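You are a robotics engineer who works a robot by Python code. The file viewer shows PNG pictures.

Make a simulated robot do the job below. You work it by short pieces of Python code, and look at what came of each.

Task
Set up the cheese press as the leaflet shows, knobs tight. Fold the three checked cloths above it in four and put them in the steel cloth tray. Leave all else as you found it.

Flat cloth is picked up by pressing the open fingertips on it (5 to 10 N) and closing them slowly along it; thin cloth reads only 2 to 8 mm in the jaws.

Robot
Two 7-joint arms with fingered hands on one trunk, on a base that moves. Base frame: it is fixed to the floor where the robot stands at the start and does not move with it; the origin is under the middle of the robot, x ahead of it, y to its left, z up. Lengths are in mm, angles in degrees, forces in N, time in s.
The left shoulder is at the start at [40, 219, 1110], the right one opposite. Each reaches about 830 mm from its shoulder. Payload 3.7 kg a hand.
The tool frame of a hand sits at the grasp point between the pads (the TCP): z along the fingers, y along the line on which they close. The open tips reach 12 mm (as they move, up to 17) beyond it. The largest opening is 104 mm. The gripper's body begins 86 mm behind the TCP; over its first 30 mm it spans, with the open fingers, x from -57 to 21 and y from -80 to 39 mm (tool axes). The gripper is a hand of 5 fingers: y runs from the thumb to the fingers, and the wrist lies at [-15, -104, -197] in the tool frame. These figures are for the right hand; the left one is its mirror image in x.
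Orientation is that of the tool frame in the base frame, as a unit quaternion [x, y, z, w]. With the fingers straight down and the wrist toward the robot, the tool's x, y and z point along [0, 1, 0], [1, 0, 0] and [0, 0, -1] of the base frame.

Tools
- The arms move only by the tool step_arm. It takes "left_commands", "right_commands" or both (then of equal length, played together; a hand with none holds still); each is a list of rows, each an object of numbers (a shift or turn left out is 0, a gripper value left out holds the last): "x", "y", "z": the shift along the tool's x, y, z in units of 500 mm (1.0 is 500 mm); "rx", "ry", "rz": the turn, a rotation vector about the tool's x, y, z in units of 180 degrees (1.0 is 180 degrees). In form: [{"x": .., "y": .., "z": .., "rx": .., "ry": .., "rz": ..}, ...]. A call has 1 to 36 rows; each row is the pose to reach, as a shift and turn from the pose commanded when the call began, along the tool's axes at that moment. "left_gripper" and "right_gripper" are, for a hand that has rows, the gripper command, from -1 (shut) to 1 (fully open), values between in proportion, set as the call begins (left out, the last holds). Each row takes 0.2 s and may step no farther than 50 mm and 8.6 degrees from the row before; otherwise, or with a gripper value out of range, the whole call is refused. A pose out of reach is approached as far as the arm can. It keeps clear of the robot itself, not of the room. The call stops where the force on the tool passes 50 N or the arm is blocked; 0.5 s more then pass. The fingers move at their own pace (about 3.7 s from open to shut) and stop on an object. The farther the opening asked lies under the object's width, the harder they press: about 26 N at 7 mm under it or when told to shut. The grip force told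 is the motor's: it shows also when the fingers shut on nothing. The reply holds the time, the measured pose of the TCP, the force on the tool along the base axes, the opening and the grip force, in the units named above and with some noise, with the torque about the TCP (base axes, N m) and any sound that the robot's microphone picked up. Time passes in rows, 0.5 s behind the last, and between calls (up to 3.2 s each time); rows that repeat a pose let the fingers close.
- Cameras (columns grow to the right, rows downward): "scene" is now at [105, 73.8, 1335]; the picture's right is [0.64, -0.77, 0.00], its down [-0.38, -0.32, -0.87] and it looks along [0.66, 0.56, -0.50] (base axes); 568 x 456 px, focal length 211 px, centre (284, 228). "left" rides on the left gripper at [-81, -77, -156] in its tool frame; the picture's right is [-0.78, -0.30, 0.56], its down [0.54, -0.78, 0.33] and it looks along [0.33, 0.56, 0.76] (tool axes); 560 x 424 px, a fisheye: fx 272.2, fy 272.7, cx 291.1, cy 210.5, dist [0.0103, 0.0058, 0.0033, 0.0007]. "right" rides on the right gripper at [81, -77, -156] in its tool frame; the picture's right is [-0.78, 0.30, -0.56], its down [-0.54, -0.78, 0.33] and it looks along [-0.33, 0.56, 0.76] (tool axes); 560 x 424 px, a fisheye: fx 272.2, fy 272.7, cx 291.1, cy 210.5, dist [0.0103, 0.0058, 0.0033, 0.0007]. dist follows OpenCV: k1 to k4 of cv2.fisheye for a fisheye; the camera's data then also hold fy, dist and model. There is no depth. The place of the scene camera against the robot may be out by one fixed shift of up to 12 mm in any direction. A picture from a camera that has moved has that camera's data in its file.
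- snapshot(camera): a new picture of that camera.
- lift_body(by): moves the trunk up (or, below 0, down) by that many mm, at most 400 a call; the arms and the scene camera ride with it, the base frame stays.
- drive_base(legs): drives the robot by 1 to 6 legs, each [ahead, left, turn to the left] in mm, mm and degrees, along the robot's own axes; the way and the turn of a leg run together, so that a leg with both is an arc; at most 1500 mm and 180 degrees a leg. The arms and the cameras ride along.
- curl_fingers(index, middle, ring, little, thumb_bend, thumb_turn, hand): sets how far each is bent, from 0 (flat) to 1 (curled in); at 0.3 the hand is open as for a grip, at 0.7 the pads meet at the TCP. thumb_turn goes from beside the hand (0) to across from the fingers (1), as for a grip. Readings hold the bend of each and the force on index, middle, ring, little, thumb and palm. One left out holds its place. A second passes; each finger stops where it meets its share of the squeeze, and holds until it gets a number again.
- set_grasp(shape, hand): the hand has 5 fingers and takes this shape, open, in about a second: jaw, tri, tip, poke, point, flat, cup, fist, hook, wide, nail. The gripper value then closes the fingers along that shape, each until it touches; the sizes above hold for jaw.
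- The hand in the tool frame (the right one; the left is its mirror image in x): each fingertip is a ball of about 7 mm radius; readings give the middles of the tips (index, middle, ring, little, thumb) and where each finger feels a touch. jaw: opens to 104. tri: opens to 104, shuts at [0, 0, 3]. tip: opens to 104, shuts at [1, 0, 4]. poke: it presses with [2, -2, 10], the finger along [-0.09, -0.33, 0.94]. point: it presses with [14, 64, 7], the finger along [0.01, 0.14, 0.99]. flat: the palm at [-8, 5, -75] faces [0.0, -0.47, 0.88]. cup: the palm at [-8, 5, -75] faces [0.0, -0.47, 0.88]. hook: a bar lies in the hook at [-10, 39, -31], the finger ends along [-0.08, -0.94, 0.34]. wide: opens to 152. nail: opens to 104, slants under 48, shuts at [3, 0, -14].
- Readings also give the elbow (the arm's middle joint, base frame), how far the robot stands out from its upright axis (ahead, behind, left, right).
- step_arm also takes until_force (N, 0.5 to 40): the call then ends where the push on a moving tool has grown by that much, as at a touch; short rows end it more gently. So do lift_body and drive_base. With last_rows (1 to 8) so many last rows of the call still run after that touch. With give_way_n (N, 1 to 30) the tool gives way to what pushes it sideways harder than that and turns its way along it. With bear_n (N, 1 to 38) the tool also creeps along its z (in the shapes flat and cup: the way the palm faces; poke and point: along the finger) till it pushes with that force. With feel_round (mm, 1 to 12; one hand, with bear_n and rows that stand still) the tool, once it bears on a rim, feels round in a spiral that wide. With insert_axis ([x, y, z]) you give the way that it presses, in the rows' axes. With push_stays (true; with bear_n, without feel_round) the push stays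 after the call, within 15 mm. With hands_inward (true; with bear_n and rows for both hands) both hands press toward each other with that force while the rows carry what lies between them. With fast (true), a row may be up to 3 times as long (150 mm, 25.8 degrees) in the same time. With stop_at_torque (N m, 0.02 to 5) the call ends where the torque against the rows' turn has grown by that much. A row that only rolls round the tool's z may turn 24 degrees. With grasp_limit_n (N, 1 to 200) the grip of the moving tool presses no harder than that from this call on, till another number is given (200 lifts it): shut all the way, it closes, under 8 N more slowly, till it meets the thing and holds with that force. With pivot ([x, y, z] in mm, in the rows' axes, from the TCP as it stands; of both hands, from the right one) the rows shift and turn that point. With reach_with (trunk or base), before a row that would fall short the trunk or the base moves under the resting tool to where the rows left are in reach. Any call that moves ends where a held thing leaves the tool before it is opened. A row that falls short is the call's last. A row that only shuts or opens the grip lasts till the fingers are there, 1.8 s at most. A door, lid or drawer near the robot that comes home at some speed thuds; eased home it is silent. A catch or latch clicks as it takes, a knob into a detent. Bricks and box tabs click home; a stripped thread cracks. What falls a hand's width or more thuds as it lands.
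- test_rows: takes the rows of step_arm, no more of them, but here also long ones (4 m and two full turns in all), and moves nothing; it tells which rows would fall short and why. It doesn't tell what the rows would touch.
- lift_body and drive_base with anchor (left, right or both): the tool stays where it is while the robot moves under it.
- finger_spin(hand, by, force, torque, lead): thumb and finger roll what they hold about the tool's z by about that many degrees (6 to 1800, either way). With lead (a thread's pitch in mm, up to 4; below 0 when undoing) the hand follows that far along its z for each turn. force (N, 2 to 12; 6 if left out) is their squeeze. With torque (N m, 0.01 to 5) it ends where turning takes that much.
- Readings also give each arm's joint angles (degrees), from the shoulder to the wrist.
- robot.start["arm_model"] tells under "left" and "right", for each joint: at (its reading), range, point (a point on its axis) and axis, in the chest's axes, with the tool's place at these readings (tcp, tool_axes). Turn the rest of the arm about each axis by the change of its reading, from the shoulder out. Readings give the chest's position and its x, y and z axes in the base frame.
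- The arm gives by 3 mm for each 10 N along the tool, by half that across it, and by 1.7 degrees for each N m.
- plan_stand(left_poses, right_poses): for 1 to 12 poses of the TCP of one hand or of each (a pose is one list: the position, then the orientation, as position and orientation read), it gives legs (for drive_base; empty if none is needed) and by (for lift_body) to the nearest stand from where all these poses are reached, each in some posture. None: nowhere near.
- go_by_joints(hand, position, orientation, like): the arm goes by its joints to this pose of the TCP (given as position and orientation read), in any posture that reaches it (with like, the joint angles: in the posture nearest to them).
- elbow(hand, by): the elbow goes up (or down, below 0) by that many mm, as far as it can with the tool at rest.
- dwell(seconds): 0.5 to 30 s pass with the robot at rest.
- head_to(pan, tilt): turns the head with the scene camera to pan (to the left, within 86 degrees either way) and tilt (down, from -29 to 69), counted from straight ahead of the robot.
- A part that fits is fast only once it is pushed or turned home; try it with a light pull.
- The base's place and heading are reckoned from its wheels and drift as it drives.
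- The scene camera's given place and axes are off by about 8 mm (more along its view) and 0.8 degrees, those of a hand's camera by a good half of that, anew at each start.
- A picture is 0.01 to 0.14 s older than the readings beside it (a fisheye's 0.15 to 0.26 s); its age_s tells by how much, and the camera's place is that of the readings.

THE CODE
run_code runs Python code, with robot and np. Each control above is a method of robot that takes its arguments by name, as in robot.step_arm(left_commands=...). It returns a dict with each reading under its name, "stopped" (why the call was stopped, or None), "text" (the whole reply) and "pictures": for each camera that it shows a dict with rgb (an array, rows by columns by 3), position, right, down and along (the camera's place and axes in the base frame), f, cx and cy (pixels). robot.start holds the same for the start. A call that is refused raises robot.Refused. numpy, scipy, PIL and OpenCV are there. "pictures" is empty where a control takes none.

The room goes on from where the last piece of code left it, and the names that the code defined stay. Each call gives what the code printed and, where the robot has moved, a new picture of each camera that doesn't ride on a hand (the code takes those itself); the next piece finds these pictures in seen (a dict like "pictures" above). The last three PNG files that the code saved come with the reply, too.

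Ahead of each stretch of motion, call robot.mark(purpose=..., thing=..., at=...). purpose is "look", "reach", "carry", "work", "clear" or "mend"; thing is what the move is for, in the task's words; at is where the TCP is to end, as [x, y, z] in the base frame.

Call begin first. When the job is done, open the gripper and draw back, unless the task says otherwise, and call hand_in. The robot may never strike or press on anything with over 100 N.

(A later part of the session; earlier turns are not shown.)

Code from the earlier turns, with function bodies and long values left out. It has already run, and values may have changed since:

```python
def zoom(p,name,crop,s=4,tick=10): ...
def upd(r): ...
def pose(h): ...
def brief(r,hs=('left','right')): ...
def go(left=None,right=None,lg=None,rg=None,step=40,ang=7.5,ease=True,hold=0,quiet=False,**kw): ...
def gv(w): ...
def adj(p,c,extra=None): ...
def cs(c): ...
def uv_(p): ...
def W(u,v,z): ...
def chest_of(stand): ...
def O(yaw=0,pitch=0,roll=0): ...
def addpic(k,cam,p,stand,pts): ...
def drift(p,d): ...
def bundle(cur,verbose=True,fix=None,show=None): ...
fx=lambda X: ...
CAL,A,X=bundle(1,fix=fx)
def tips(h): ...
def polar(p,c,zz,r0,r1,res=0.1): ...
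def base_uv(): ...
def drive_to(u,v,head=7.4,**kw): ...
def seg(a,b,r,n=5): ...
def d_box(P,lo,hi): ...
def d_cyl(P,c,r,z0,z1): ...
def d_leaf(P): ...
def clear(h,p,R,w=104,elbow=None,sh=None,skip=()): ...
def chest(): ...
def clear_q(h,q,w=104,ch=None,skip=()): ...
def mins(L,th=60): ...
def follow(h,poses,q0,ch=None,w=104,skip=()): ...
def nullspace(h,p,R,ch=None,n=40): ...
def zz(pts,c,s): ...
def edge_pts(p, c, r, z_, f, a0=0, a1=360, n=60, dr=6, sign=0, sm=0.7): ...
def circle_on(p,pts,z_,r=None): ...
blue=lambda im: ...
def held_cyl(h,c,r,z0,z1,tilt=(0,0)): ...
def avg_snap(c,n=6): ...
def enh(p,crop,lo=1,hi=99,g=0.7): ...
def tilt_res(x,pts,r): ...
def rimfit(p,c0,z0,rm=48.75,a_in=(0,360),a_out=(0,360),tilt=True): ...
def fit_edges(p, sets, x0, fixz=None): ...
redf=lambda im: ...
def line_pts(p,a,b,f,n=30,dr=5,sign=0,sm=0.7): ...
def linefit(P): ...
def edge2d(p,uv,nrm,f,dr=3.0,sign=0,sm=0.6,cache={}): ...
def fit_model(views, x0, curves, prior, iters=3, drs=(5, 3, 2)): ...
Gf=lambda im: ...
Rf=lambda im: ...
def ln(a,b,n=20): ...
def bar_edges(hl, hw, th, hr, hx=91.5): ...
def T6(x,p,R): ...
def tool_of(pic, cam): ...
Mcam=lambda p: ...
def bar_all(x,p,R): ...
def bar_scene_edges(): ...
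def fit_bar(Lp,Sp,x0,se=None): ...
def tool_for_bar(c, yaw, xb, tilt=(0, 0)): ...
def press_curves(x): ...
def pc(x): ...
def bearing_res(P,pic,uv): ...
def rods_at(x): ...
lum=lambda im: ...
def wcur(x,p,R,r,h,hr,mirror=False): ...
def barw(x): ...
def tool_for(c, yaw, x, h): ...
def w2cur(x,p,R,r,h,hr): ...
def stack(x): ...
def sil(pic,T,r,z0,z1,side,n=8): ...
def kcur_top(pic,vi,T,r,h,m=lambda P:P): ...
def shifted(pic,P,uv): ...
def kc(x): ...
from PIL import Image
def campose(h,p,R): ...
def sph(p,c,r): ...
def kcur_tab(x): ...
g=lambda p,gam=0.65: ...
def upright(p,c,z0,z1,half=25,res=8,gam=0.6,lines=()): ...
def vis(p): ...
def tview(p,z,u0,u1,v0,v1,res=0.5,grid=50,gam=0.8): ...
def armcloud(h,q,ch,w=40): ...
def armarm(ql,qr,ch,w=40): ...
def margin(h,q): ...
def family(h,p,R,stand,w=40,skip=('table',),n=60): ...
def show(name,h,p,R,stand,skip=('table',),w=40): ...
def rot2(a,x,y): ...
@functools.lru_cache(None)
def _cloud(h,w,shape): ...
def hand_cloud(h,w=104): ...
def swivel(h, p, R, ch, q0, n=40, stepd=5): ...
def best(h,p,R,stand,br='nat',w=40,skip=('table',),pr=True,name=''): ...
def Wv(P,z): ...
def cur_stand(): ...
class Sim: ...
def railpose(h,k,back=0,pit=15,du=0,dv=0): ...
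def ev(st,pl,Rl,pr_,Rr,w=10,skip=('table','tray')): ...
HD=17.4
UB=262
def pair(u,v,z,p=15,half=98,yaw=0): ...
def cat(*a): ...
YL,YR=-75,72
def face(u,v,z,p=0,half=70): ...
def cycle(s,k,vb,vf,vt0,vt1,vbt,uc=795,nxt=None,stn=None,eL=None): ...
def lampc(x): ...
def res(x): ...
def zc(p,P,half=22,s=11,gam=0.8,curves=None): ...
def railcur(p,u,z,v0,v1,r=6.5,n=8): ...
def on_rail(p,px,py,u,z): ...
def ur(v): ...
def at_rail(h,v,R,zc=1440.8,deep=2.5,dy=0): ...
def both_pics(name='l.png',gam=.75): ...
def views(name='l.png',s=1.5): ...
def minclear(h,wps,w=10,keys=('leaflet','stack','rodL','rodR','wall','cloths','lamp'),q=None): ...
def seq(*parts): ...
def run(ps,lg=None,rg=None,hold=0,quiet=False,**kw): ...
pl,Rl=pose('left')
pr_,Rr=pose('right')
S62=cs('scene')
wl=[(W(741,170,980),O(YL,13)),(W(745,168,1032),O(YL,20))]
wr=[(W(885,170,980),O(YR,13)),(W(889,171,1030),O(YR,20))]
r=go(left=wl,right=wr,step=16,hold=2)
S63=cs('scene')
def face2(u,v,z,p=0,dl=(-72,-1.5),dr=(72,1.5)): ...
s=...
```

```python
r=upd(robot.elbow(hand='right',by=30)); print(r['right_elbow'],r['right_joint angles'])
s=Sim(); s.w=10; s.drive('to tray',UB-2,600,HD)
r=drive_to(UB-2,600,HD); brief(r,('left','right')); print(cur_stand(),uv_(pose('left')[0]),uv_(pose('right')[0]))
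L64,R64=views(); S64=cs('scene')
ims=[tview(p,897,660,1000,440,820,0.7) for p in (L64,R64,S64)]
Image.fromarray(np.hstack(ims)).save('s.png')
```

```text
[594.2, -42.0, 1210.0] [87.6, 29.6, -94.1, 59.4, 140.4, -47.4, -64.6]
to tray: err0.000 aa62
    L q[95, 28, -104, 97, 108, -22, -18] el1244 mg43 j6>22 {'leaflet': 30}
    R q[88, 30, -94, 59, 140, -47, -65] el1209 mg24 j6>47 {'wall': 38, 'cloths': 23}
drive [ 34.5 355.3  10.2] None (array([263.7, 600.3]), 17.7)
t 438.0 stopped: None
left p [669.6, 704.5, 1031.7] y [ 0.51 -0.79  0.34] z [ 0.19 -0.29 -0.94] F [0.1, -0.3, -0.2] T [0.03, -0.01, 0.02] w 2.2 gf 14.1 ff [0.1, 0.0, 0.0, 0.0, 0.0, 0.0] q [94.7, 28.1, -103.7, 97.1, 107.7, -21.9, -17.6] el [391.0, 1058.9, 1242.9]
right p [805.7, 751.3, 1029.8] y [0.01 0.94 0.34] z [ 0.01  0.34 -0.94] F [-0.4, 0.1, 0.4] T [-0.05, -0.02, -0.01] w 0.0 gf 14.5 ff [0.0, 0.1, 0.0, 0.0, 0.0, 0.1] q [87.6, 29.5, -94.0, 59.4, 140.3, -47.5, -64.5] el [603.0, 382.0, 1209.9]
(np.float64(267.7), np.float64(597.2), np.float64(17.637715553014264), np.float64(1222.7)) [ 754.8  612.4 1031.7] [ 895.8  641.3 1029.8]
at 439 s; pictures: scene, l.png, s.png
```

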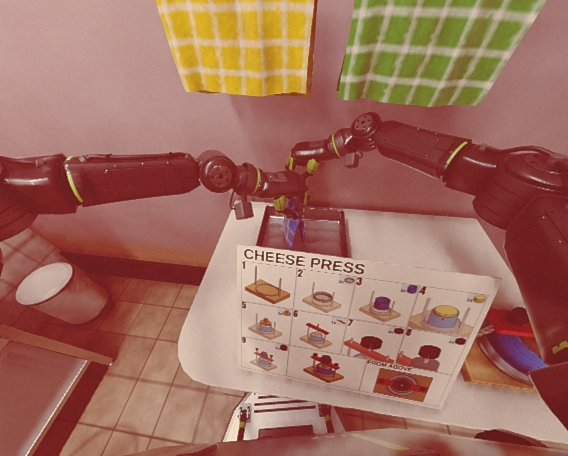

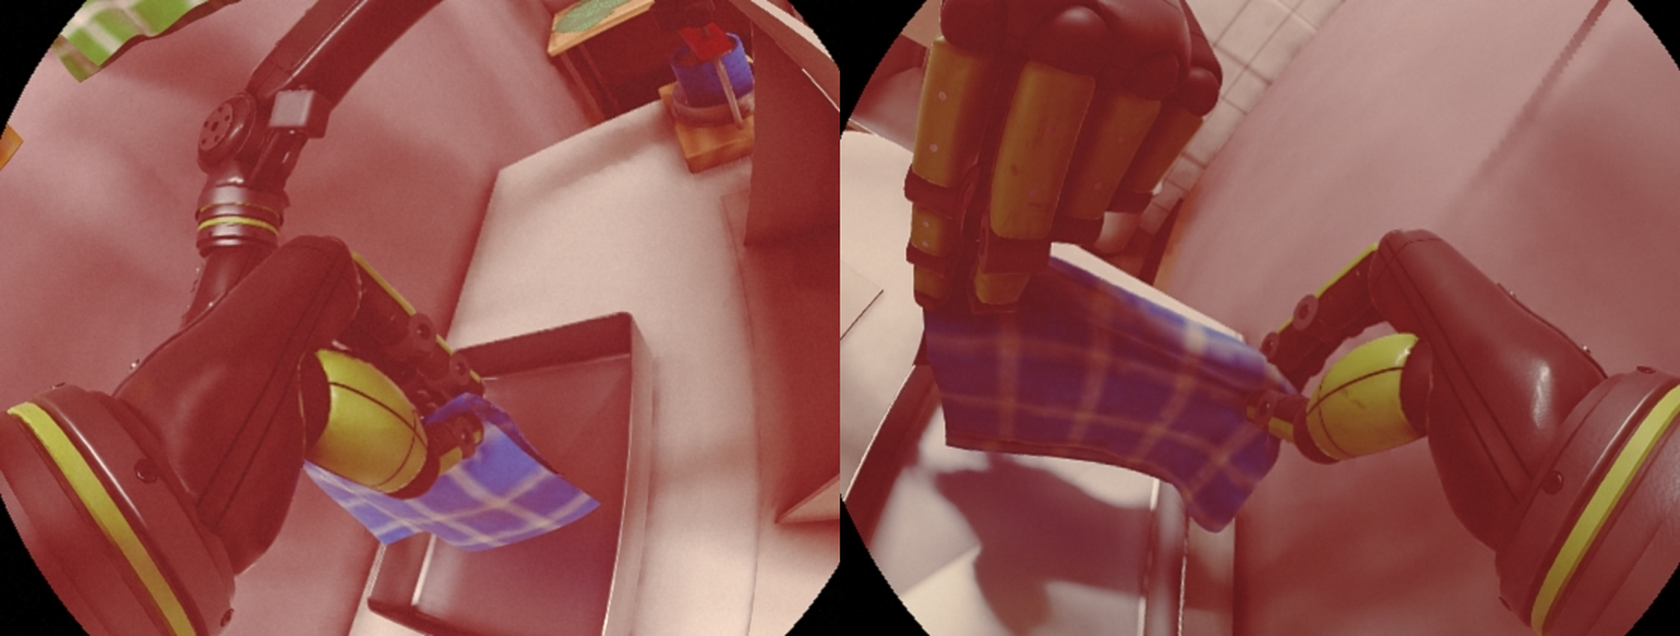

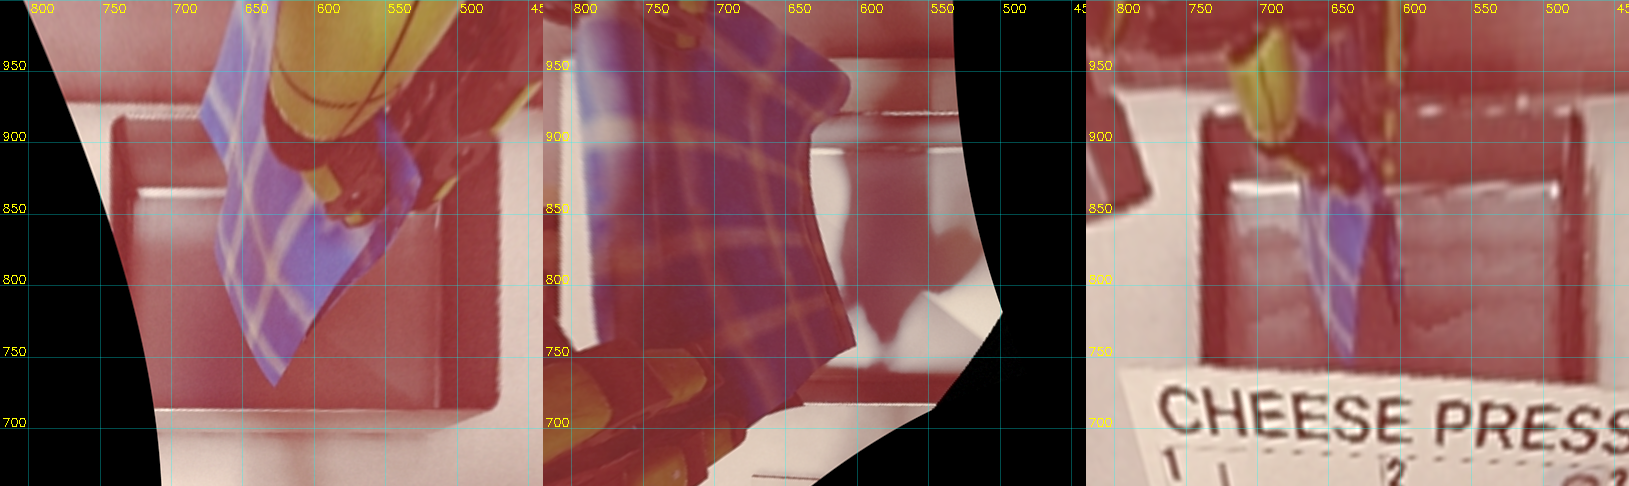

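```python
wl,wr=cat(face2(814,690,1028,20),face2(814,712,1005,17),face2(814,712,972,12))
s=Sim(); s.w=10; s.move('over',wl,wr,skip=('table',))
r=go(left=wl,right=wr,step=16,hold=2)
L65,R65=views(); S65=cs('scene'); zoom(S65,'s.png',(200,150,360,270),8)
```

```text
over: err0.001 aa46
    L q[83, 37, -94, 90, 120, -43, -50] el1189 mg39 j6>25 {'leaflet': 33}
    R q[91, 17, -109, 60, 132, -31, -42] el1220 mg25 j6>29 {'wall': 35, 'cloths': 19}
t 441.4 stopped: None
left p [643.9, 799.8, 972.7] y [ 0.37 -0.91  0.21] z [ 0.08 -0.19 -0.98] F [0.2, -0.3, -0.3] T [0.01, 0.0, 0.0] w 2.2 gf 14.2 ff [0.1, 0.0, 0.0, 0.1, 0.0, 0.0] q [82.6, 36.9, -93.3, 90.3, 118.7, -43.3, -48.7] el [354.0, 1092.3, 1186.7]
right p [786.6, 821.3, 971.7] y [0.18 0.96 0.21] z [ 0.04  0.21 -0.98] F [-0.3, 0.1, 0.0] T [-0.01, 0.0, 0.01] w 0.0 gf 14.0 ff [0.0, 0.0, 0.0, 0.0, 0.0, 0.0] q [90.6, 18.1, -108.3, 60.2, 131.1, -31.2, -41.7] el [606.0, 445.0, 1220.0]
  >> left joints allow a turn about the tool's z of: [140.0, -20.0]
  >> right joints allow a turn about the tool's z of: [20.0, -30.0]
at 442 s; pictures: scene, l.png, s.png
```

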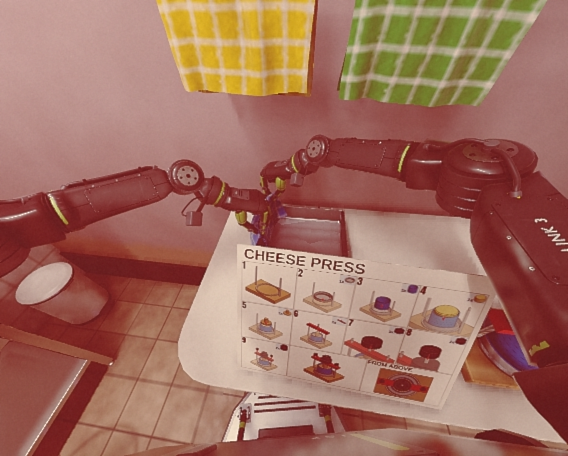

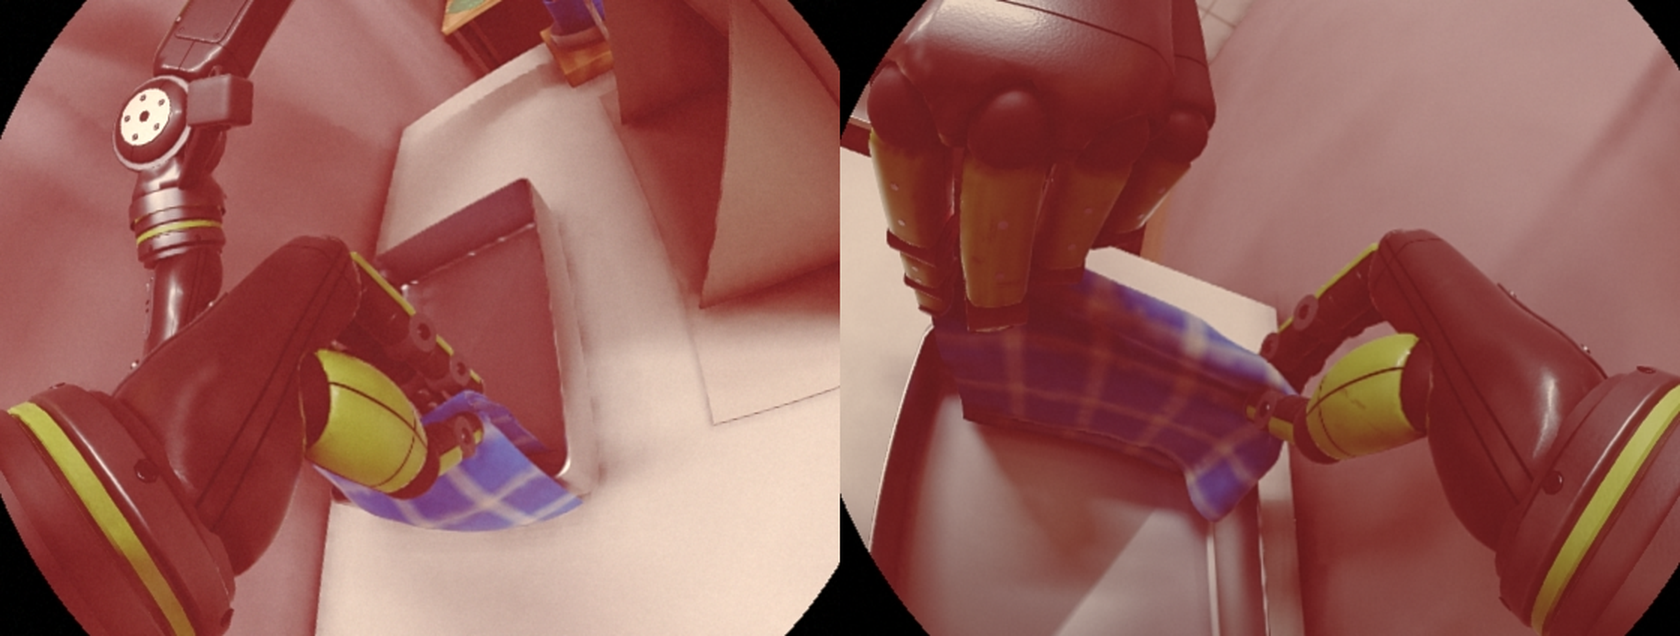

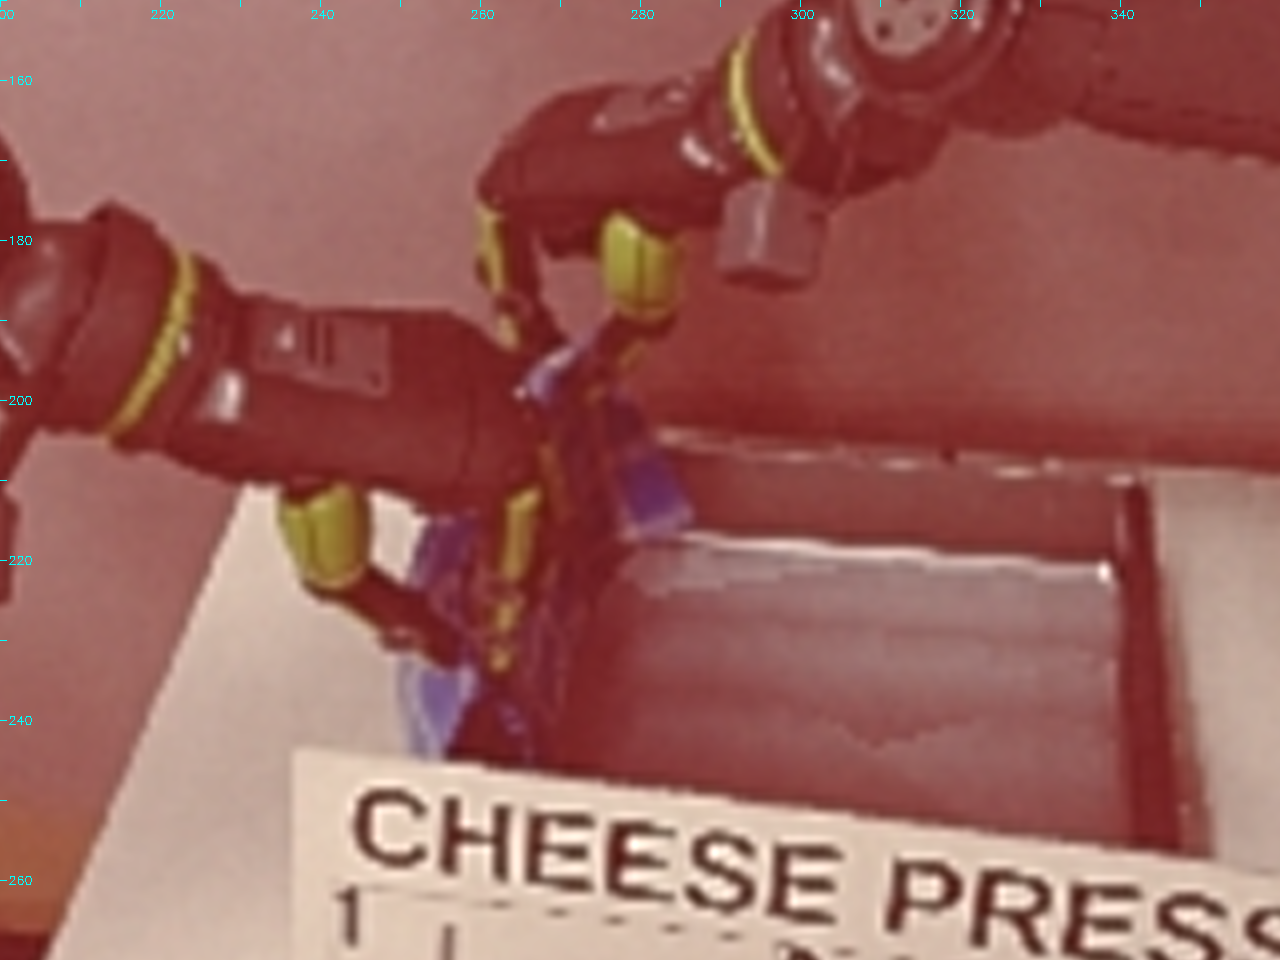

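```python
ps=seq((*face2(814,730,972,12),dict(n=2,ease=False)),(*cat(face2(814,714,956,10),face2(814,680,926,6),face2(814,640,897,2),face2(814,605,883,0)),dict(step=12)))
s=Sim(); s.w=10; s.move('lay',ps['left'][1::2]+ps['left'][-1:],ps['right'][1::2]+ps['right'][-1:],skip=('table',))
r=run(ps,hold=2)
L66,R66=views(); S66=cs('scene'); zoom(S66,'s.png',(220,160,380,280),8)
ims=[tview(p,850,660,1000,440,820,0.6) for p in (L66,R66)]
Image.fromarray(np.hstack(ims)).save('r.png')
```

```text
lay: err0.002 aa33
    L q[83, 14, -107, 79, 105, -37, -29] el1179 mg37 j6>37 {'leaflet': 39, 'leafback': 31, 'tray': 14}
    R q[86, 23, -113, 58, 129, -37, -47] el1192 mg33 j6>31 {'leaflet': 34, 'wall': 36, 'cloths': 40, 'tray': 10}
t 445.7 stopped: None
left p [659.1, 693.1, 884.5] y [ 0.38 -0.93 -0.  ] z [-0.  0. -1.] F [-0.1, -0.1, -0.5] T [-0.01, -0.03, 0.02] w 2.1 gf 14.0 ff [0.0, 0.0, 0.1, 0.1, 0.1, 0.0] q [83.4, 13.4, -106.8, 79.1, 104.9, -36.6, -29.4] el [435.1, 992.1, 1182.1]
right p [800.6, 714.9, 883.5] y [0.18 0.98 0.  ] z [ 0.  0. -1.] F [-0.4, 0.1, 0.8] T [-0.05, -0.03, 0.0] w 0.0 gf 13.6 ff [0.0, 0.1, 0.1, 0.0, 0.0, 0.0] q [86.2, 23.8, -113.8, 58.3, 129.9, -36.5, -47.9] el [604.9, 411.9, 1196.1]
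  >> left joints allow a turn about the tool's z of: [70.0, -10.0]
  >> right joints allow a turn about the tool's z of: [20.0, -30.0]
at 446 s; pictures: scene, l.png, s.png, r.png
```

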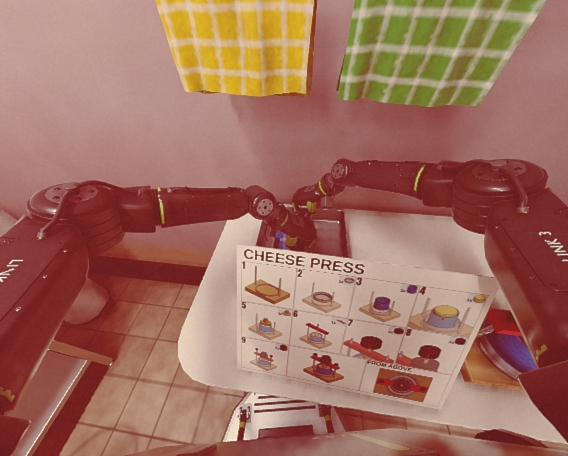

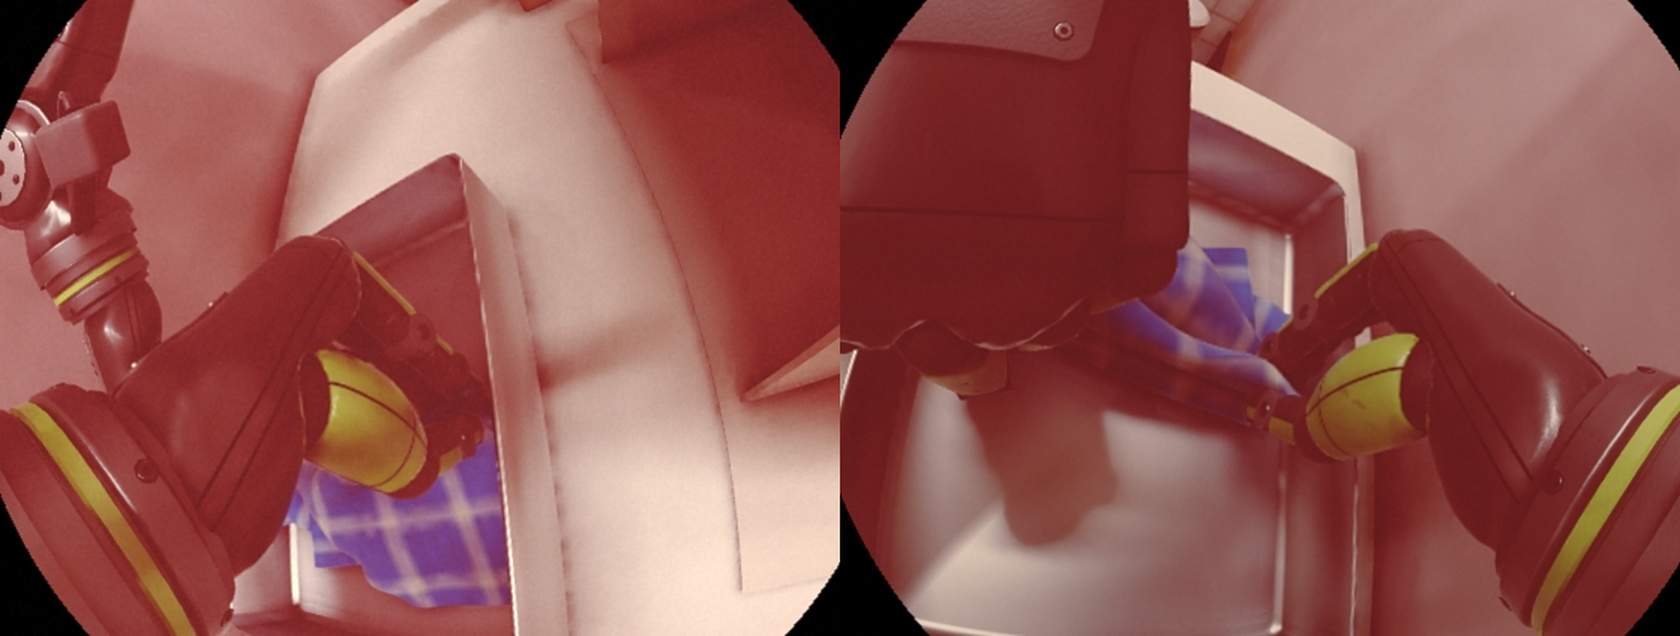

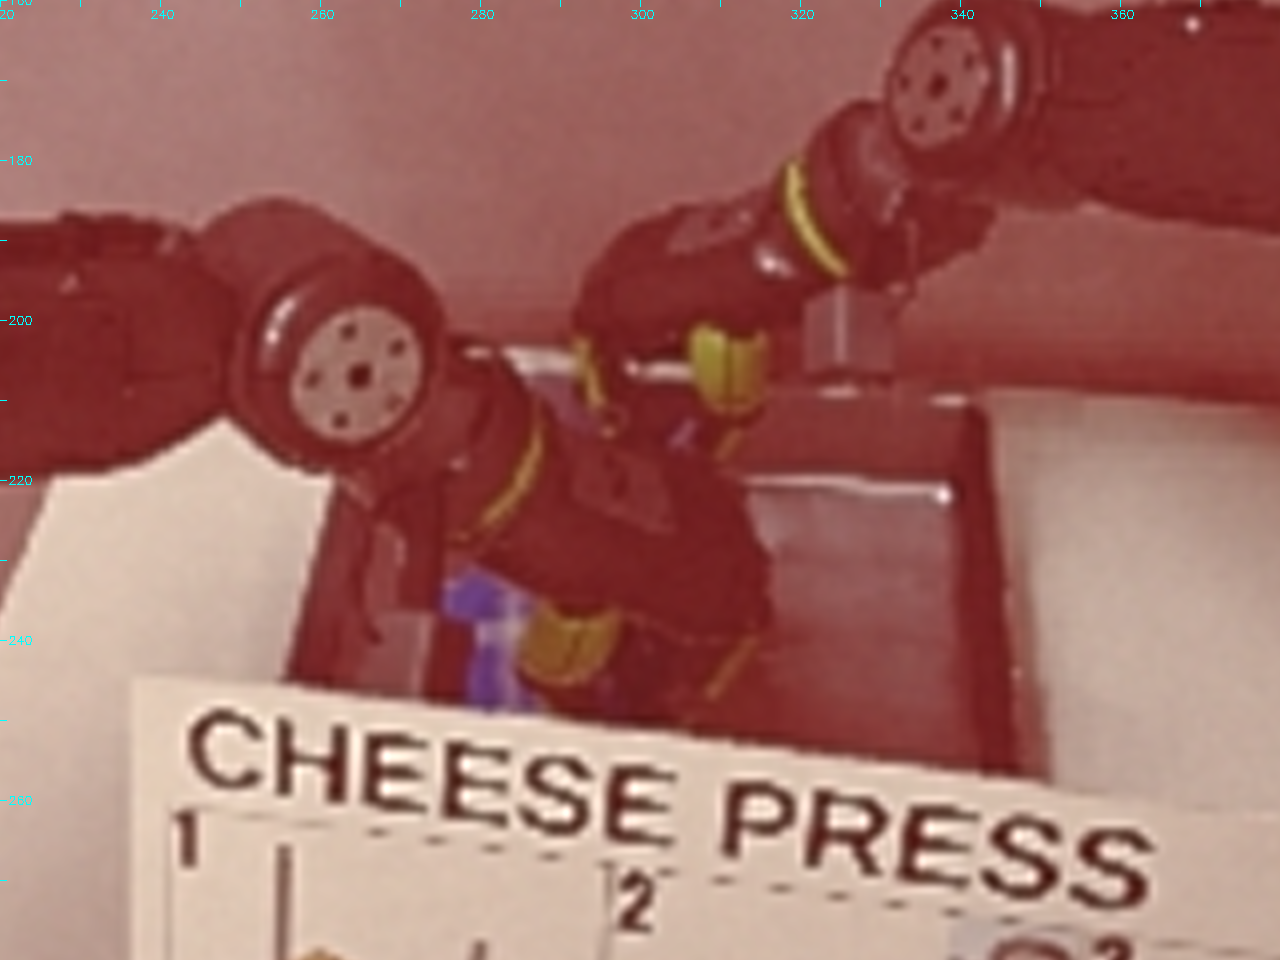

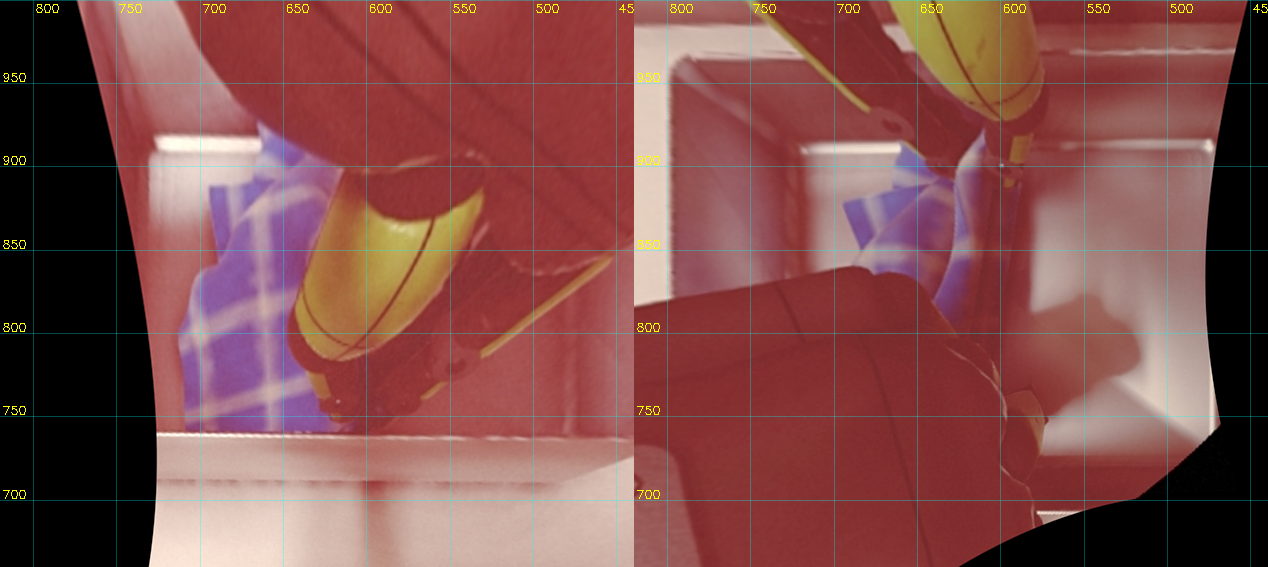

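```python
L=adj(avg_snap('left',4),CAL['left']); R=adj(avg_snap('right',4),CAL['right'])
a=zoom(g(L,.55),None,(180,270,350,420),5); b=zoom(g(R,.55),None,(150,145,320,295),5); Image.fromarray(np.hstack([a,b])).save('r.png')
```

```text
at 446 s; pictures: r.png
```

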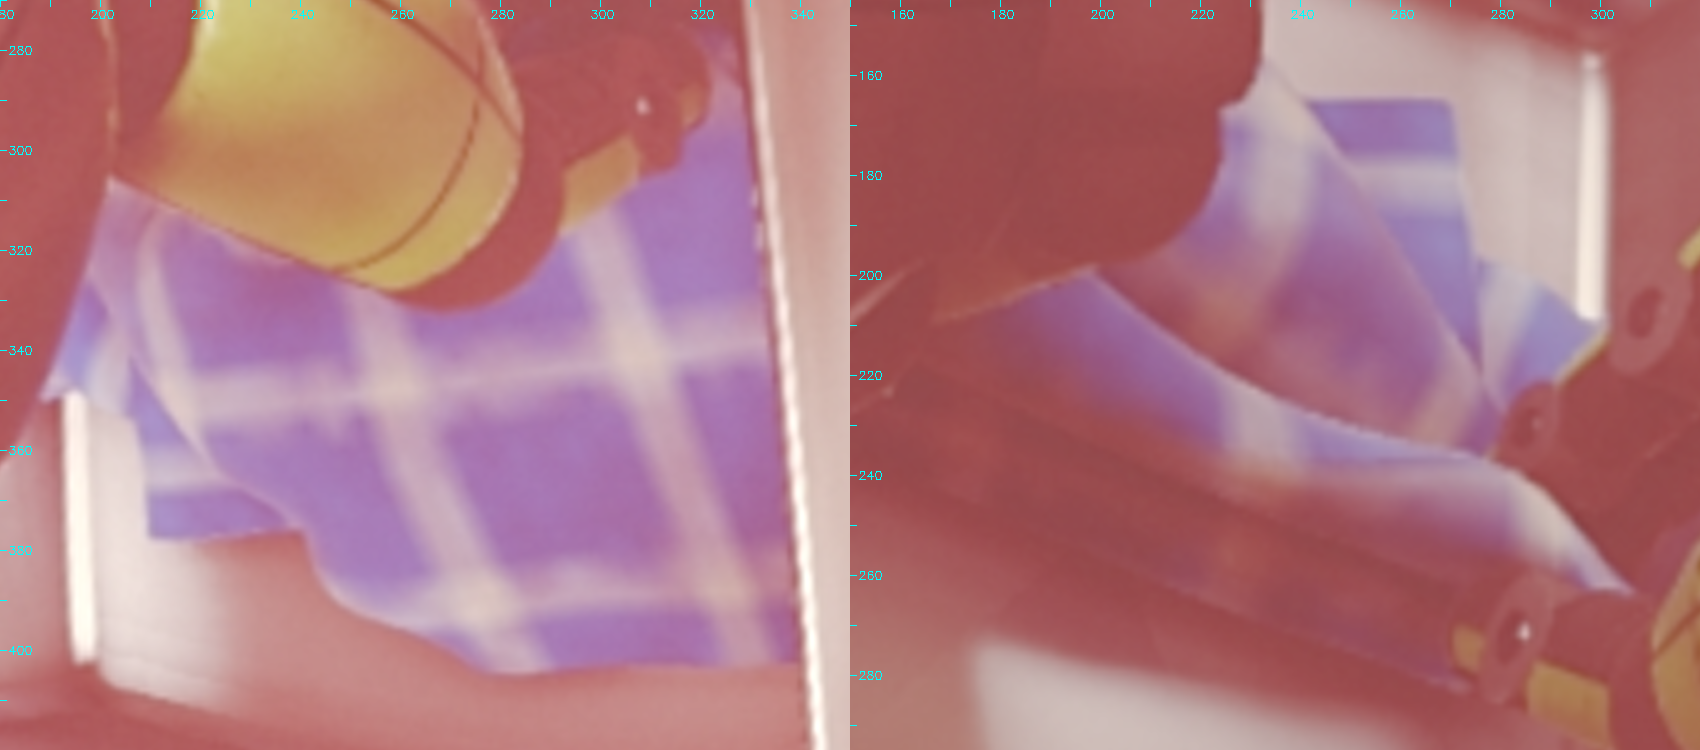

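```python
wl=[(W(741,560,881),O(YL)),(W(741,510,884),O(YL))]; wr=[(W(887,563,881),O(YR-7)),(W(887,513,884),O(YR-12))]
s=Sim(); s.w=10; s.move('drag',wl,wr,skip=('table',))
r=go(left=wl,right=wr,step=12,hold=2)
L67,R67=views()
ims=[tview(p,850,660,1000,440,820,0.6) for p in (L67,R67)]
Image.fromarray(np.hstack(ims)).save('s.png')
a=zoom(g(L67,.55),None,(180,270,350,420),5); b=zoom(g(R67,.55),None,(150,145,320,295),5); Image.fromarray(np.hstack([a,b])).save('r.png')
```

```text
drag: err0.001 aa20
    L q[83, -1, -108, 70, 103, -35, -21] el1178 mg22 j6>35 {'leaflet': 22, 'leafback': 25, 'tray': 12}
    R q[91, 36, -121, 70, 127, -28, -37] el1216 mg26 j6>28 {'leaflet': 39, 'wall': 34, 'tray': 7}
t 448.8 stopped: None
left p [669.2, 601.6, 883.4] y [ 0.39 -0.92  0.  ] z [ 0. -0. -1.] F [0.6, -0.1, -0.6] T [-0.02, -0.02, 0.0] w 2.1 gf 13.7 ff [0.1, 0.0, 0.1, 0.0, 0.0, 0.0] q [83.1, -0.8, -108.4, 70.5, 102.3, -34.5, -20.9] el [462.1, 919.1, 1180.9]
right p [813.6, 622.0, 884.2] y [ 0.38  0.92 -0.  ] z [-0. -0. -1.] F [-0.9, 0.1, 0.5] T [-0.05, 0.0, 0.01] w 0.0 gf 14.8 ff [0.0, 0.1, 0.1, 0.0, 0.1, 0.0] q [90.9, 36.6, -120.9, 69.9, 126.7, -29.1, -37.9] el [594.9, 341.2, 1219.1]
  >> left joints allow a turn about the tool's z of: [50.0, 0.0]
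  >> right joints allow a turn about the tool's z of: [10.0, -40.0]
at 449 s; pictures: scene, l.png, s.png, r.png
```

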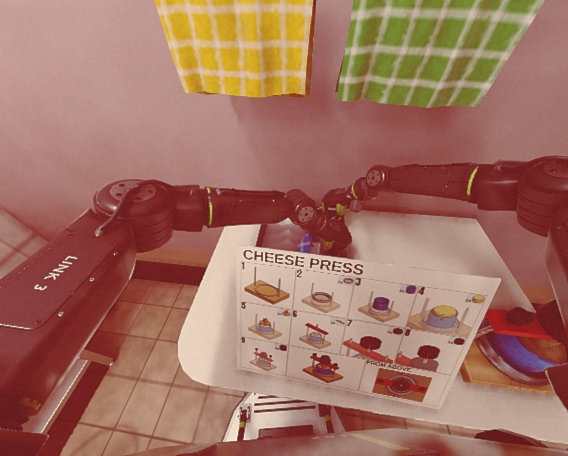

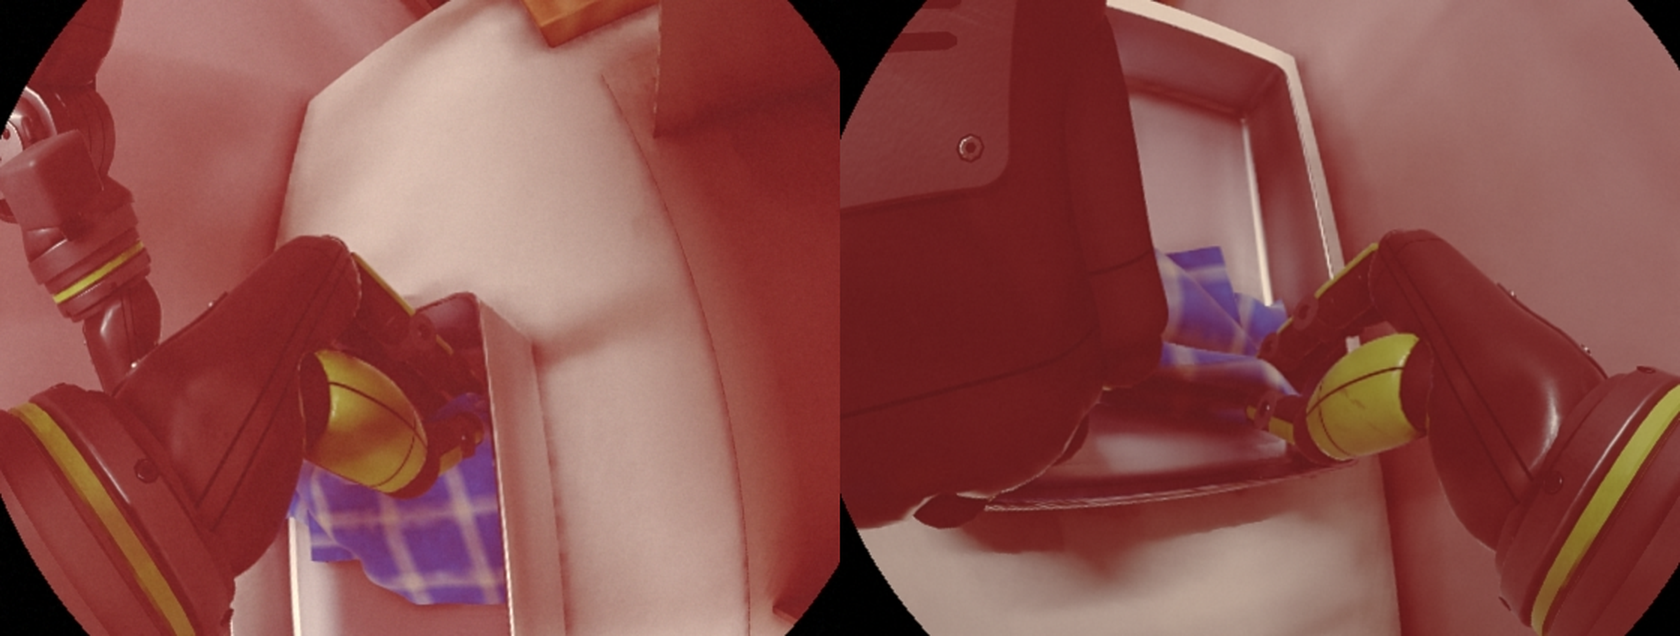

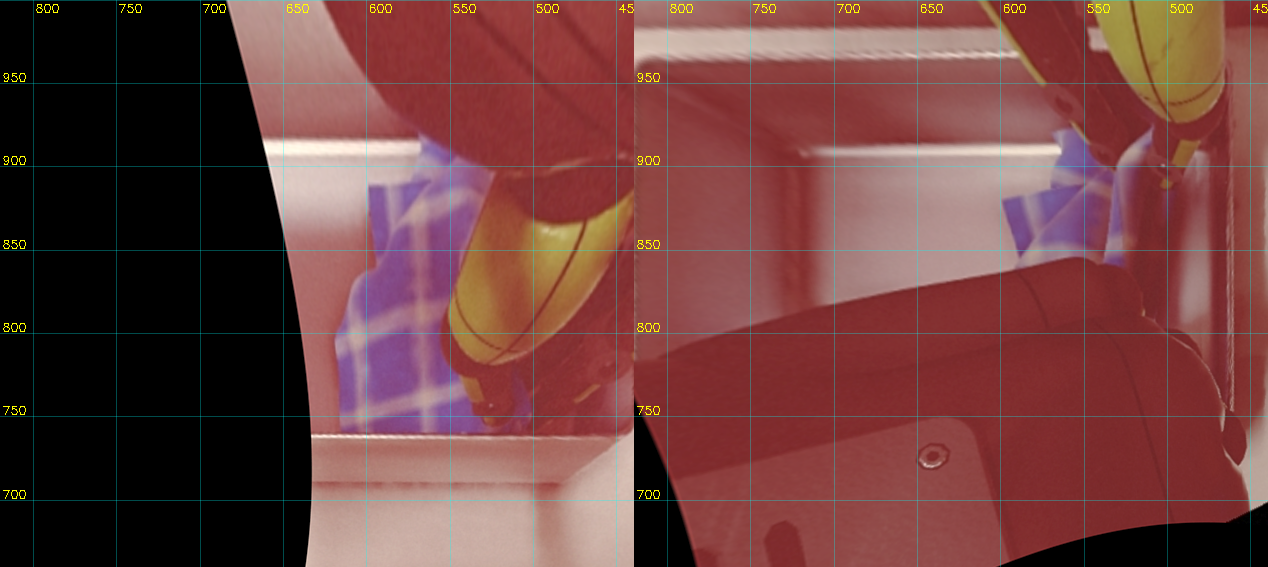

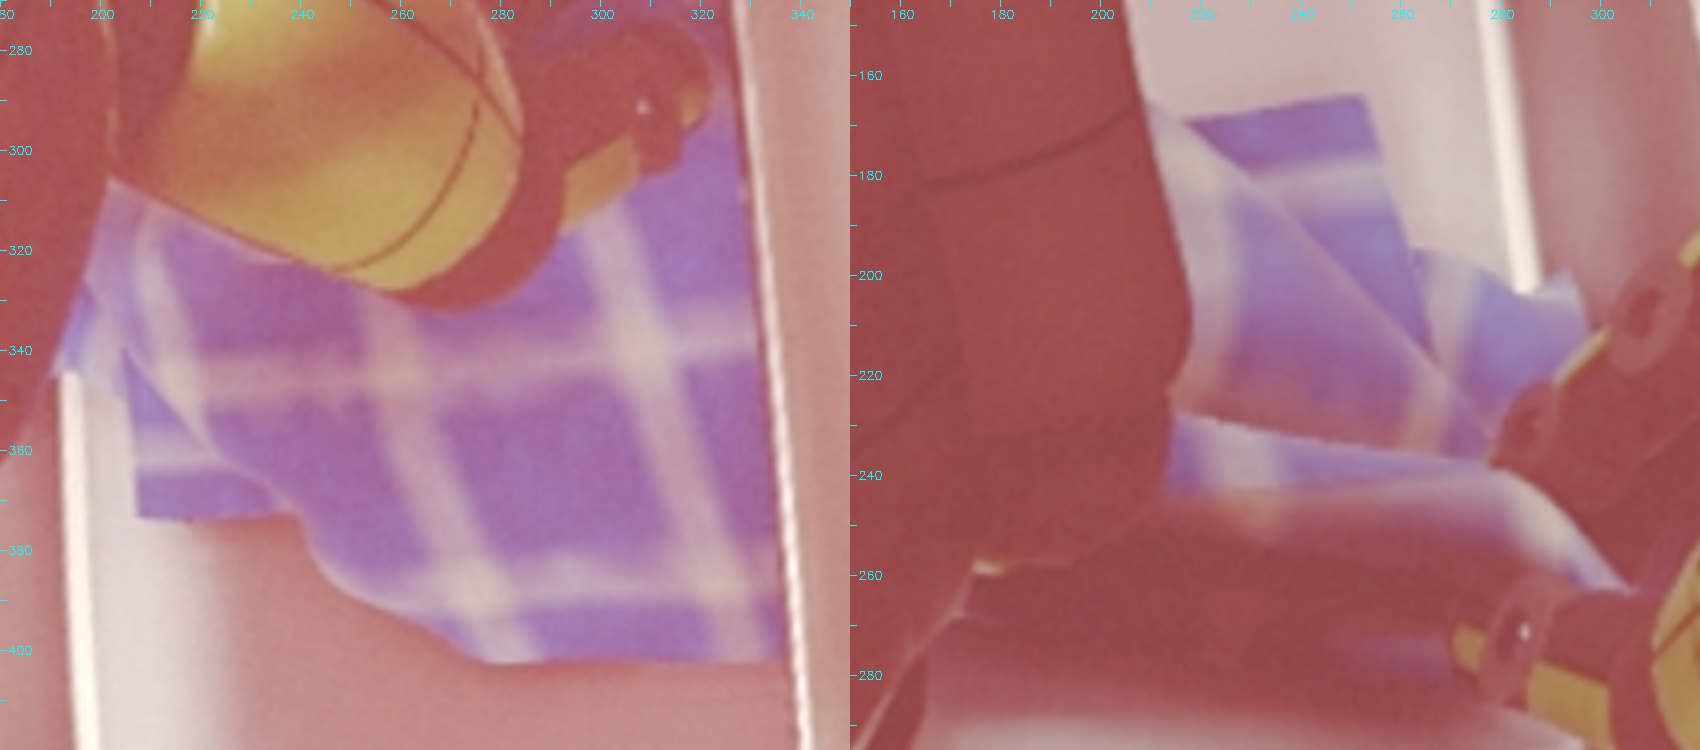

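```python
robot.mark(purpose='clear',thing='blue checked cloth',at=W(880,520,990).tolist())
pl,Rl=pose('left'); pr_,Rr=pose('right')
ps=seq(([(pl+[0,0,1],Rl)],[(pr_+[0,0,1],Rr)],dict(n=4,ease=False)),([(pl+[0,0,35],Rl),(W(728,545,985),O(-62,3))],[(pr_+[0,0,35],Rr),(W(868,500,975),O(YR-15,8))],dict(step=18)))
s=Sim(); s.w=28; s.move('up',ps['left'][3::2]+ps['left'][-1:],ps['right'][3::2]+ps['right'][-1:],skip=('table',))
r=run(ps,lg=gv(28),rg=gv(28),hold=2)
L68,R68=views(); S68=adj(avg_snap('scene',3),CAL['scene'])
ims=[tview(p,852,680,960,440,780,0.6,gam=.6) for p in (L68,R68,S68)]
Image.fromarray(np.hstack(ims)).save('s.png')
```

```text
up: err0.002 aa19
    L q[101, 9, -113, 92, 92, -29, 13] el1279 mg23 j6>29 {'leaflet': 16, 'leafback': 31, 'tray': 6}
    R q[104, 47, -125, 88, 123, -24, -28] el1269 mg22 j6>24 {'wall': 34, 'cloths': 38, 'tray': 3}
t 452.6 stopped: None
left p [652.3, 634.9, 985.7] y [ 0.57 -0.82  0.05] z [ 0.03 -0.04 -1.  ] F [-0.2, -0.3, -0.4] T [0.03, -0.04, 0.03] w 29.4 gf 0.1 ff [0.0, 0.1, 0.0, 0.0, 0.0, 0.1] q [101.6, 8.7, -112.8, 91.7, 93.8, -29.3, 11.4] el [444.1, 969.0, 1280.0]
right p [796.1, 608.4, 975.0] y [0.43 0.89 0.14] z [ 0.06  0.12 -0.99] F [-0.3, 0.2, 0.5] T [-0.06, -0.02, -0.02] w 27.8 gf 0.1 ff [0.1, 0.0, 0.0, 0.2, 0.1, 0.0] q [104.3, 47.8, -124.3, 87.8, 121.3, -24.1, -26.8] el [567.0, 282.1, 1269.0]
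  >> left joints allow a turn about the tool's z of: [90.0, 0.0]
  >> right joints allow a turn about the tool's z of: [10.0, -90.0]
at 453 s; pictures: scene, l.png, s.png
```

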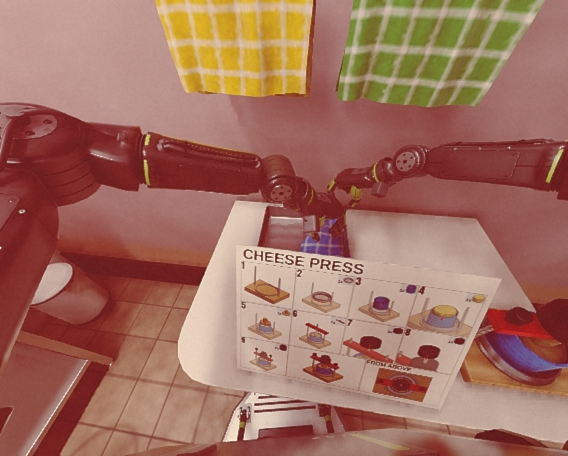

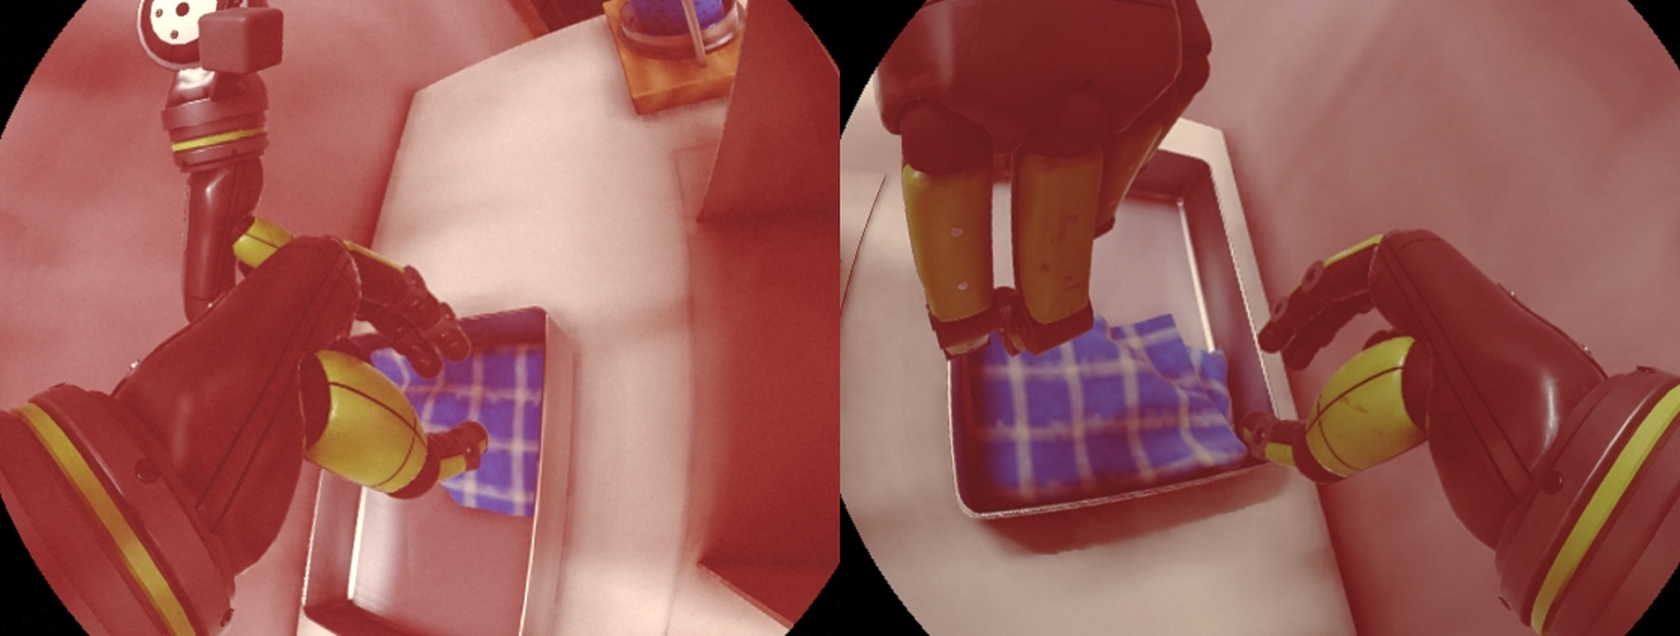

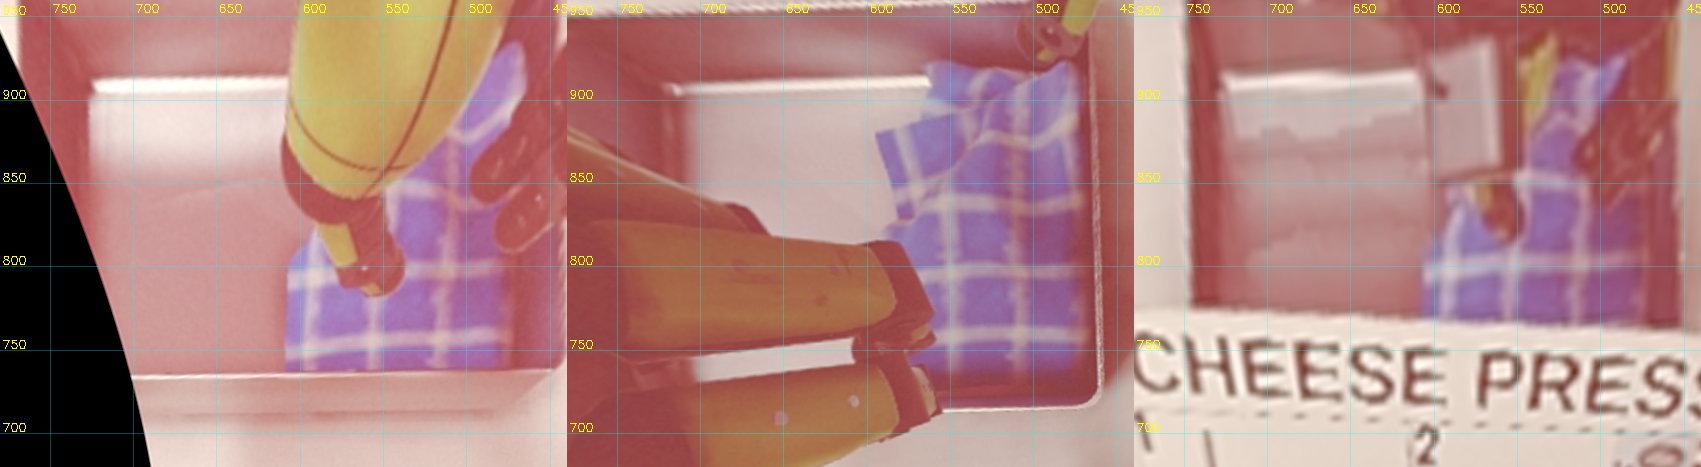

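```python
R68=adj(avg_snap('right',5),CAL['right']); L68=adj(avg_snap('left',5),CAL['left'])
zoom(g(R68,.65),'r.png',(60,190,300,360),6)
zoom(g(L68,.65),'l.png',(230,200,390,360),6)
```

```text
at 453 s; pictures: r.png, l.png
```

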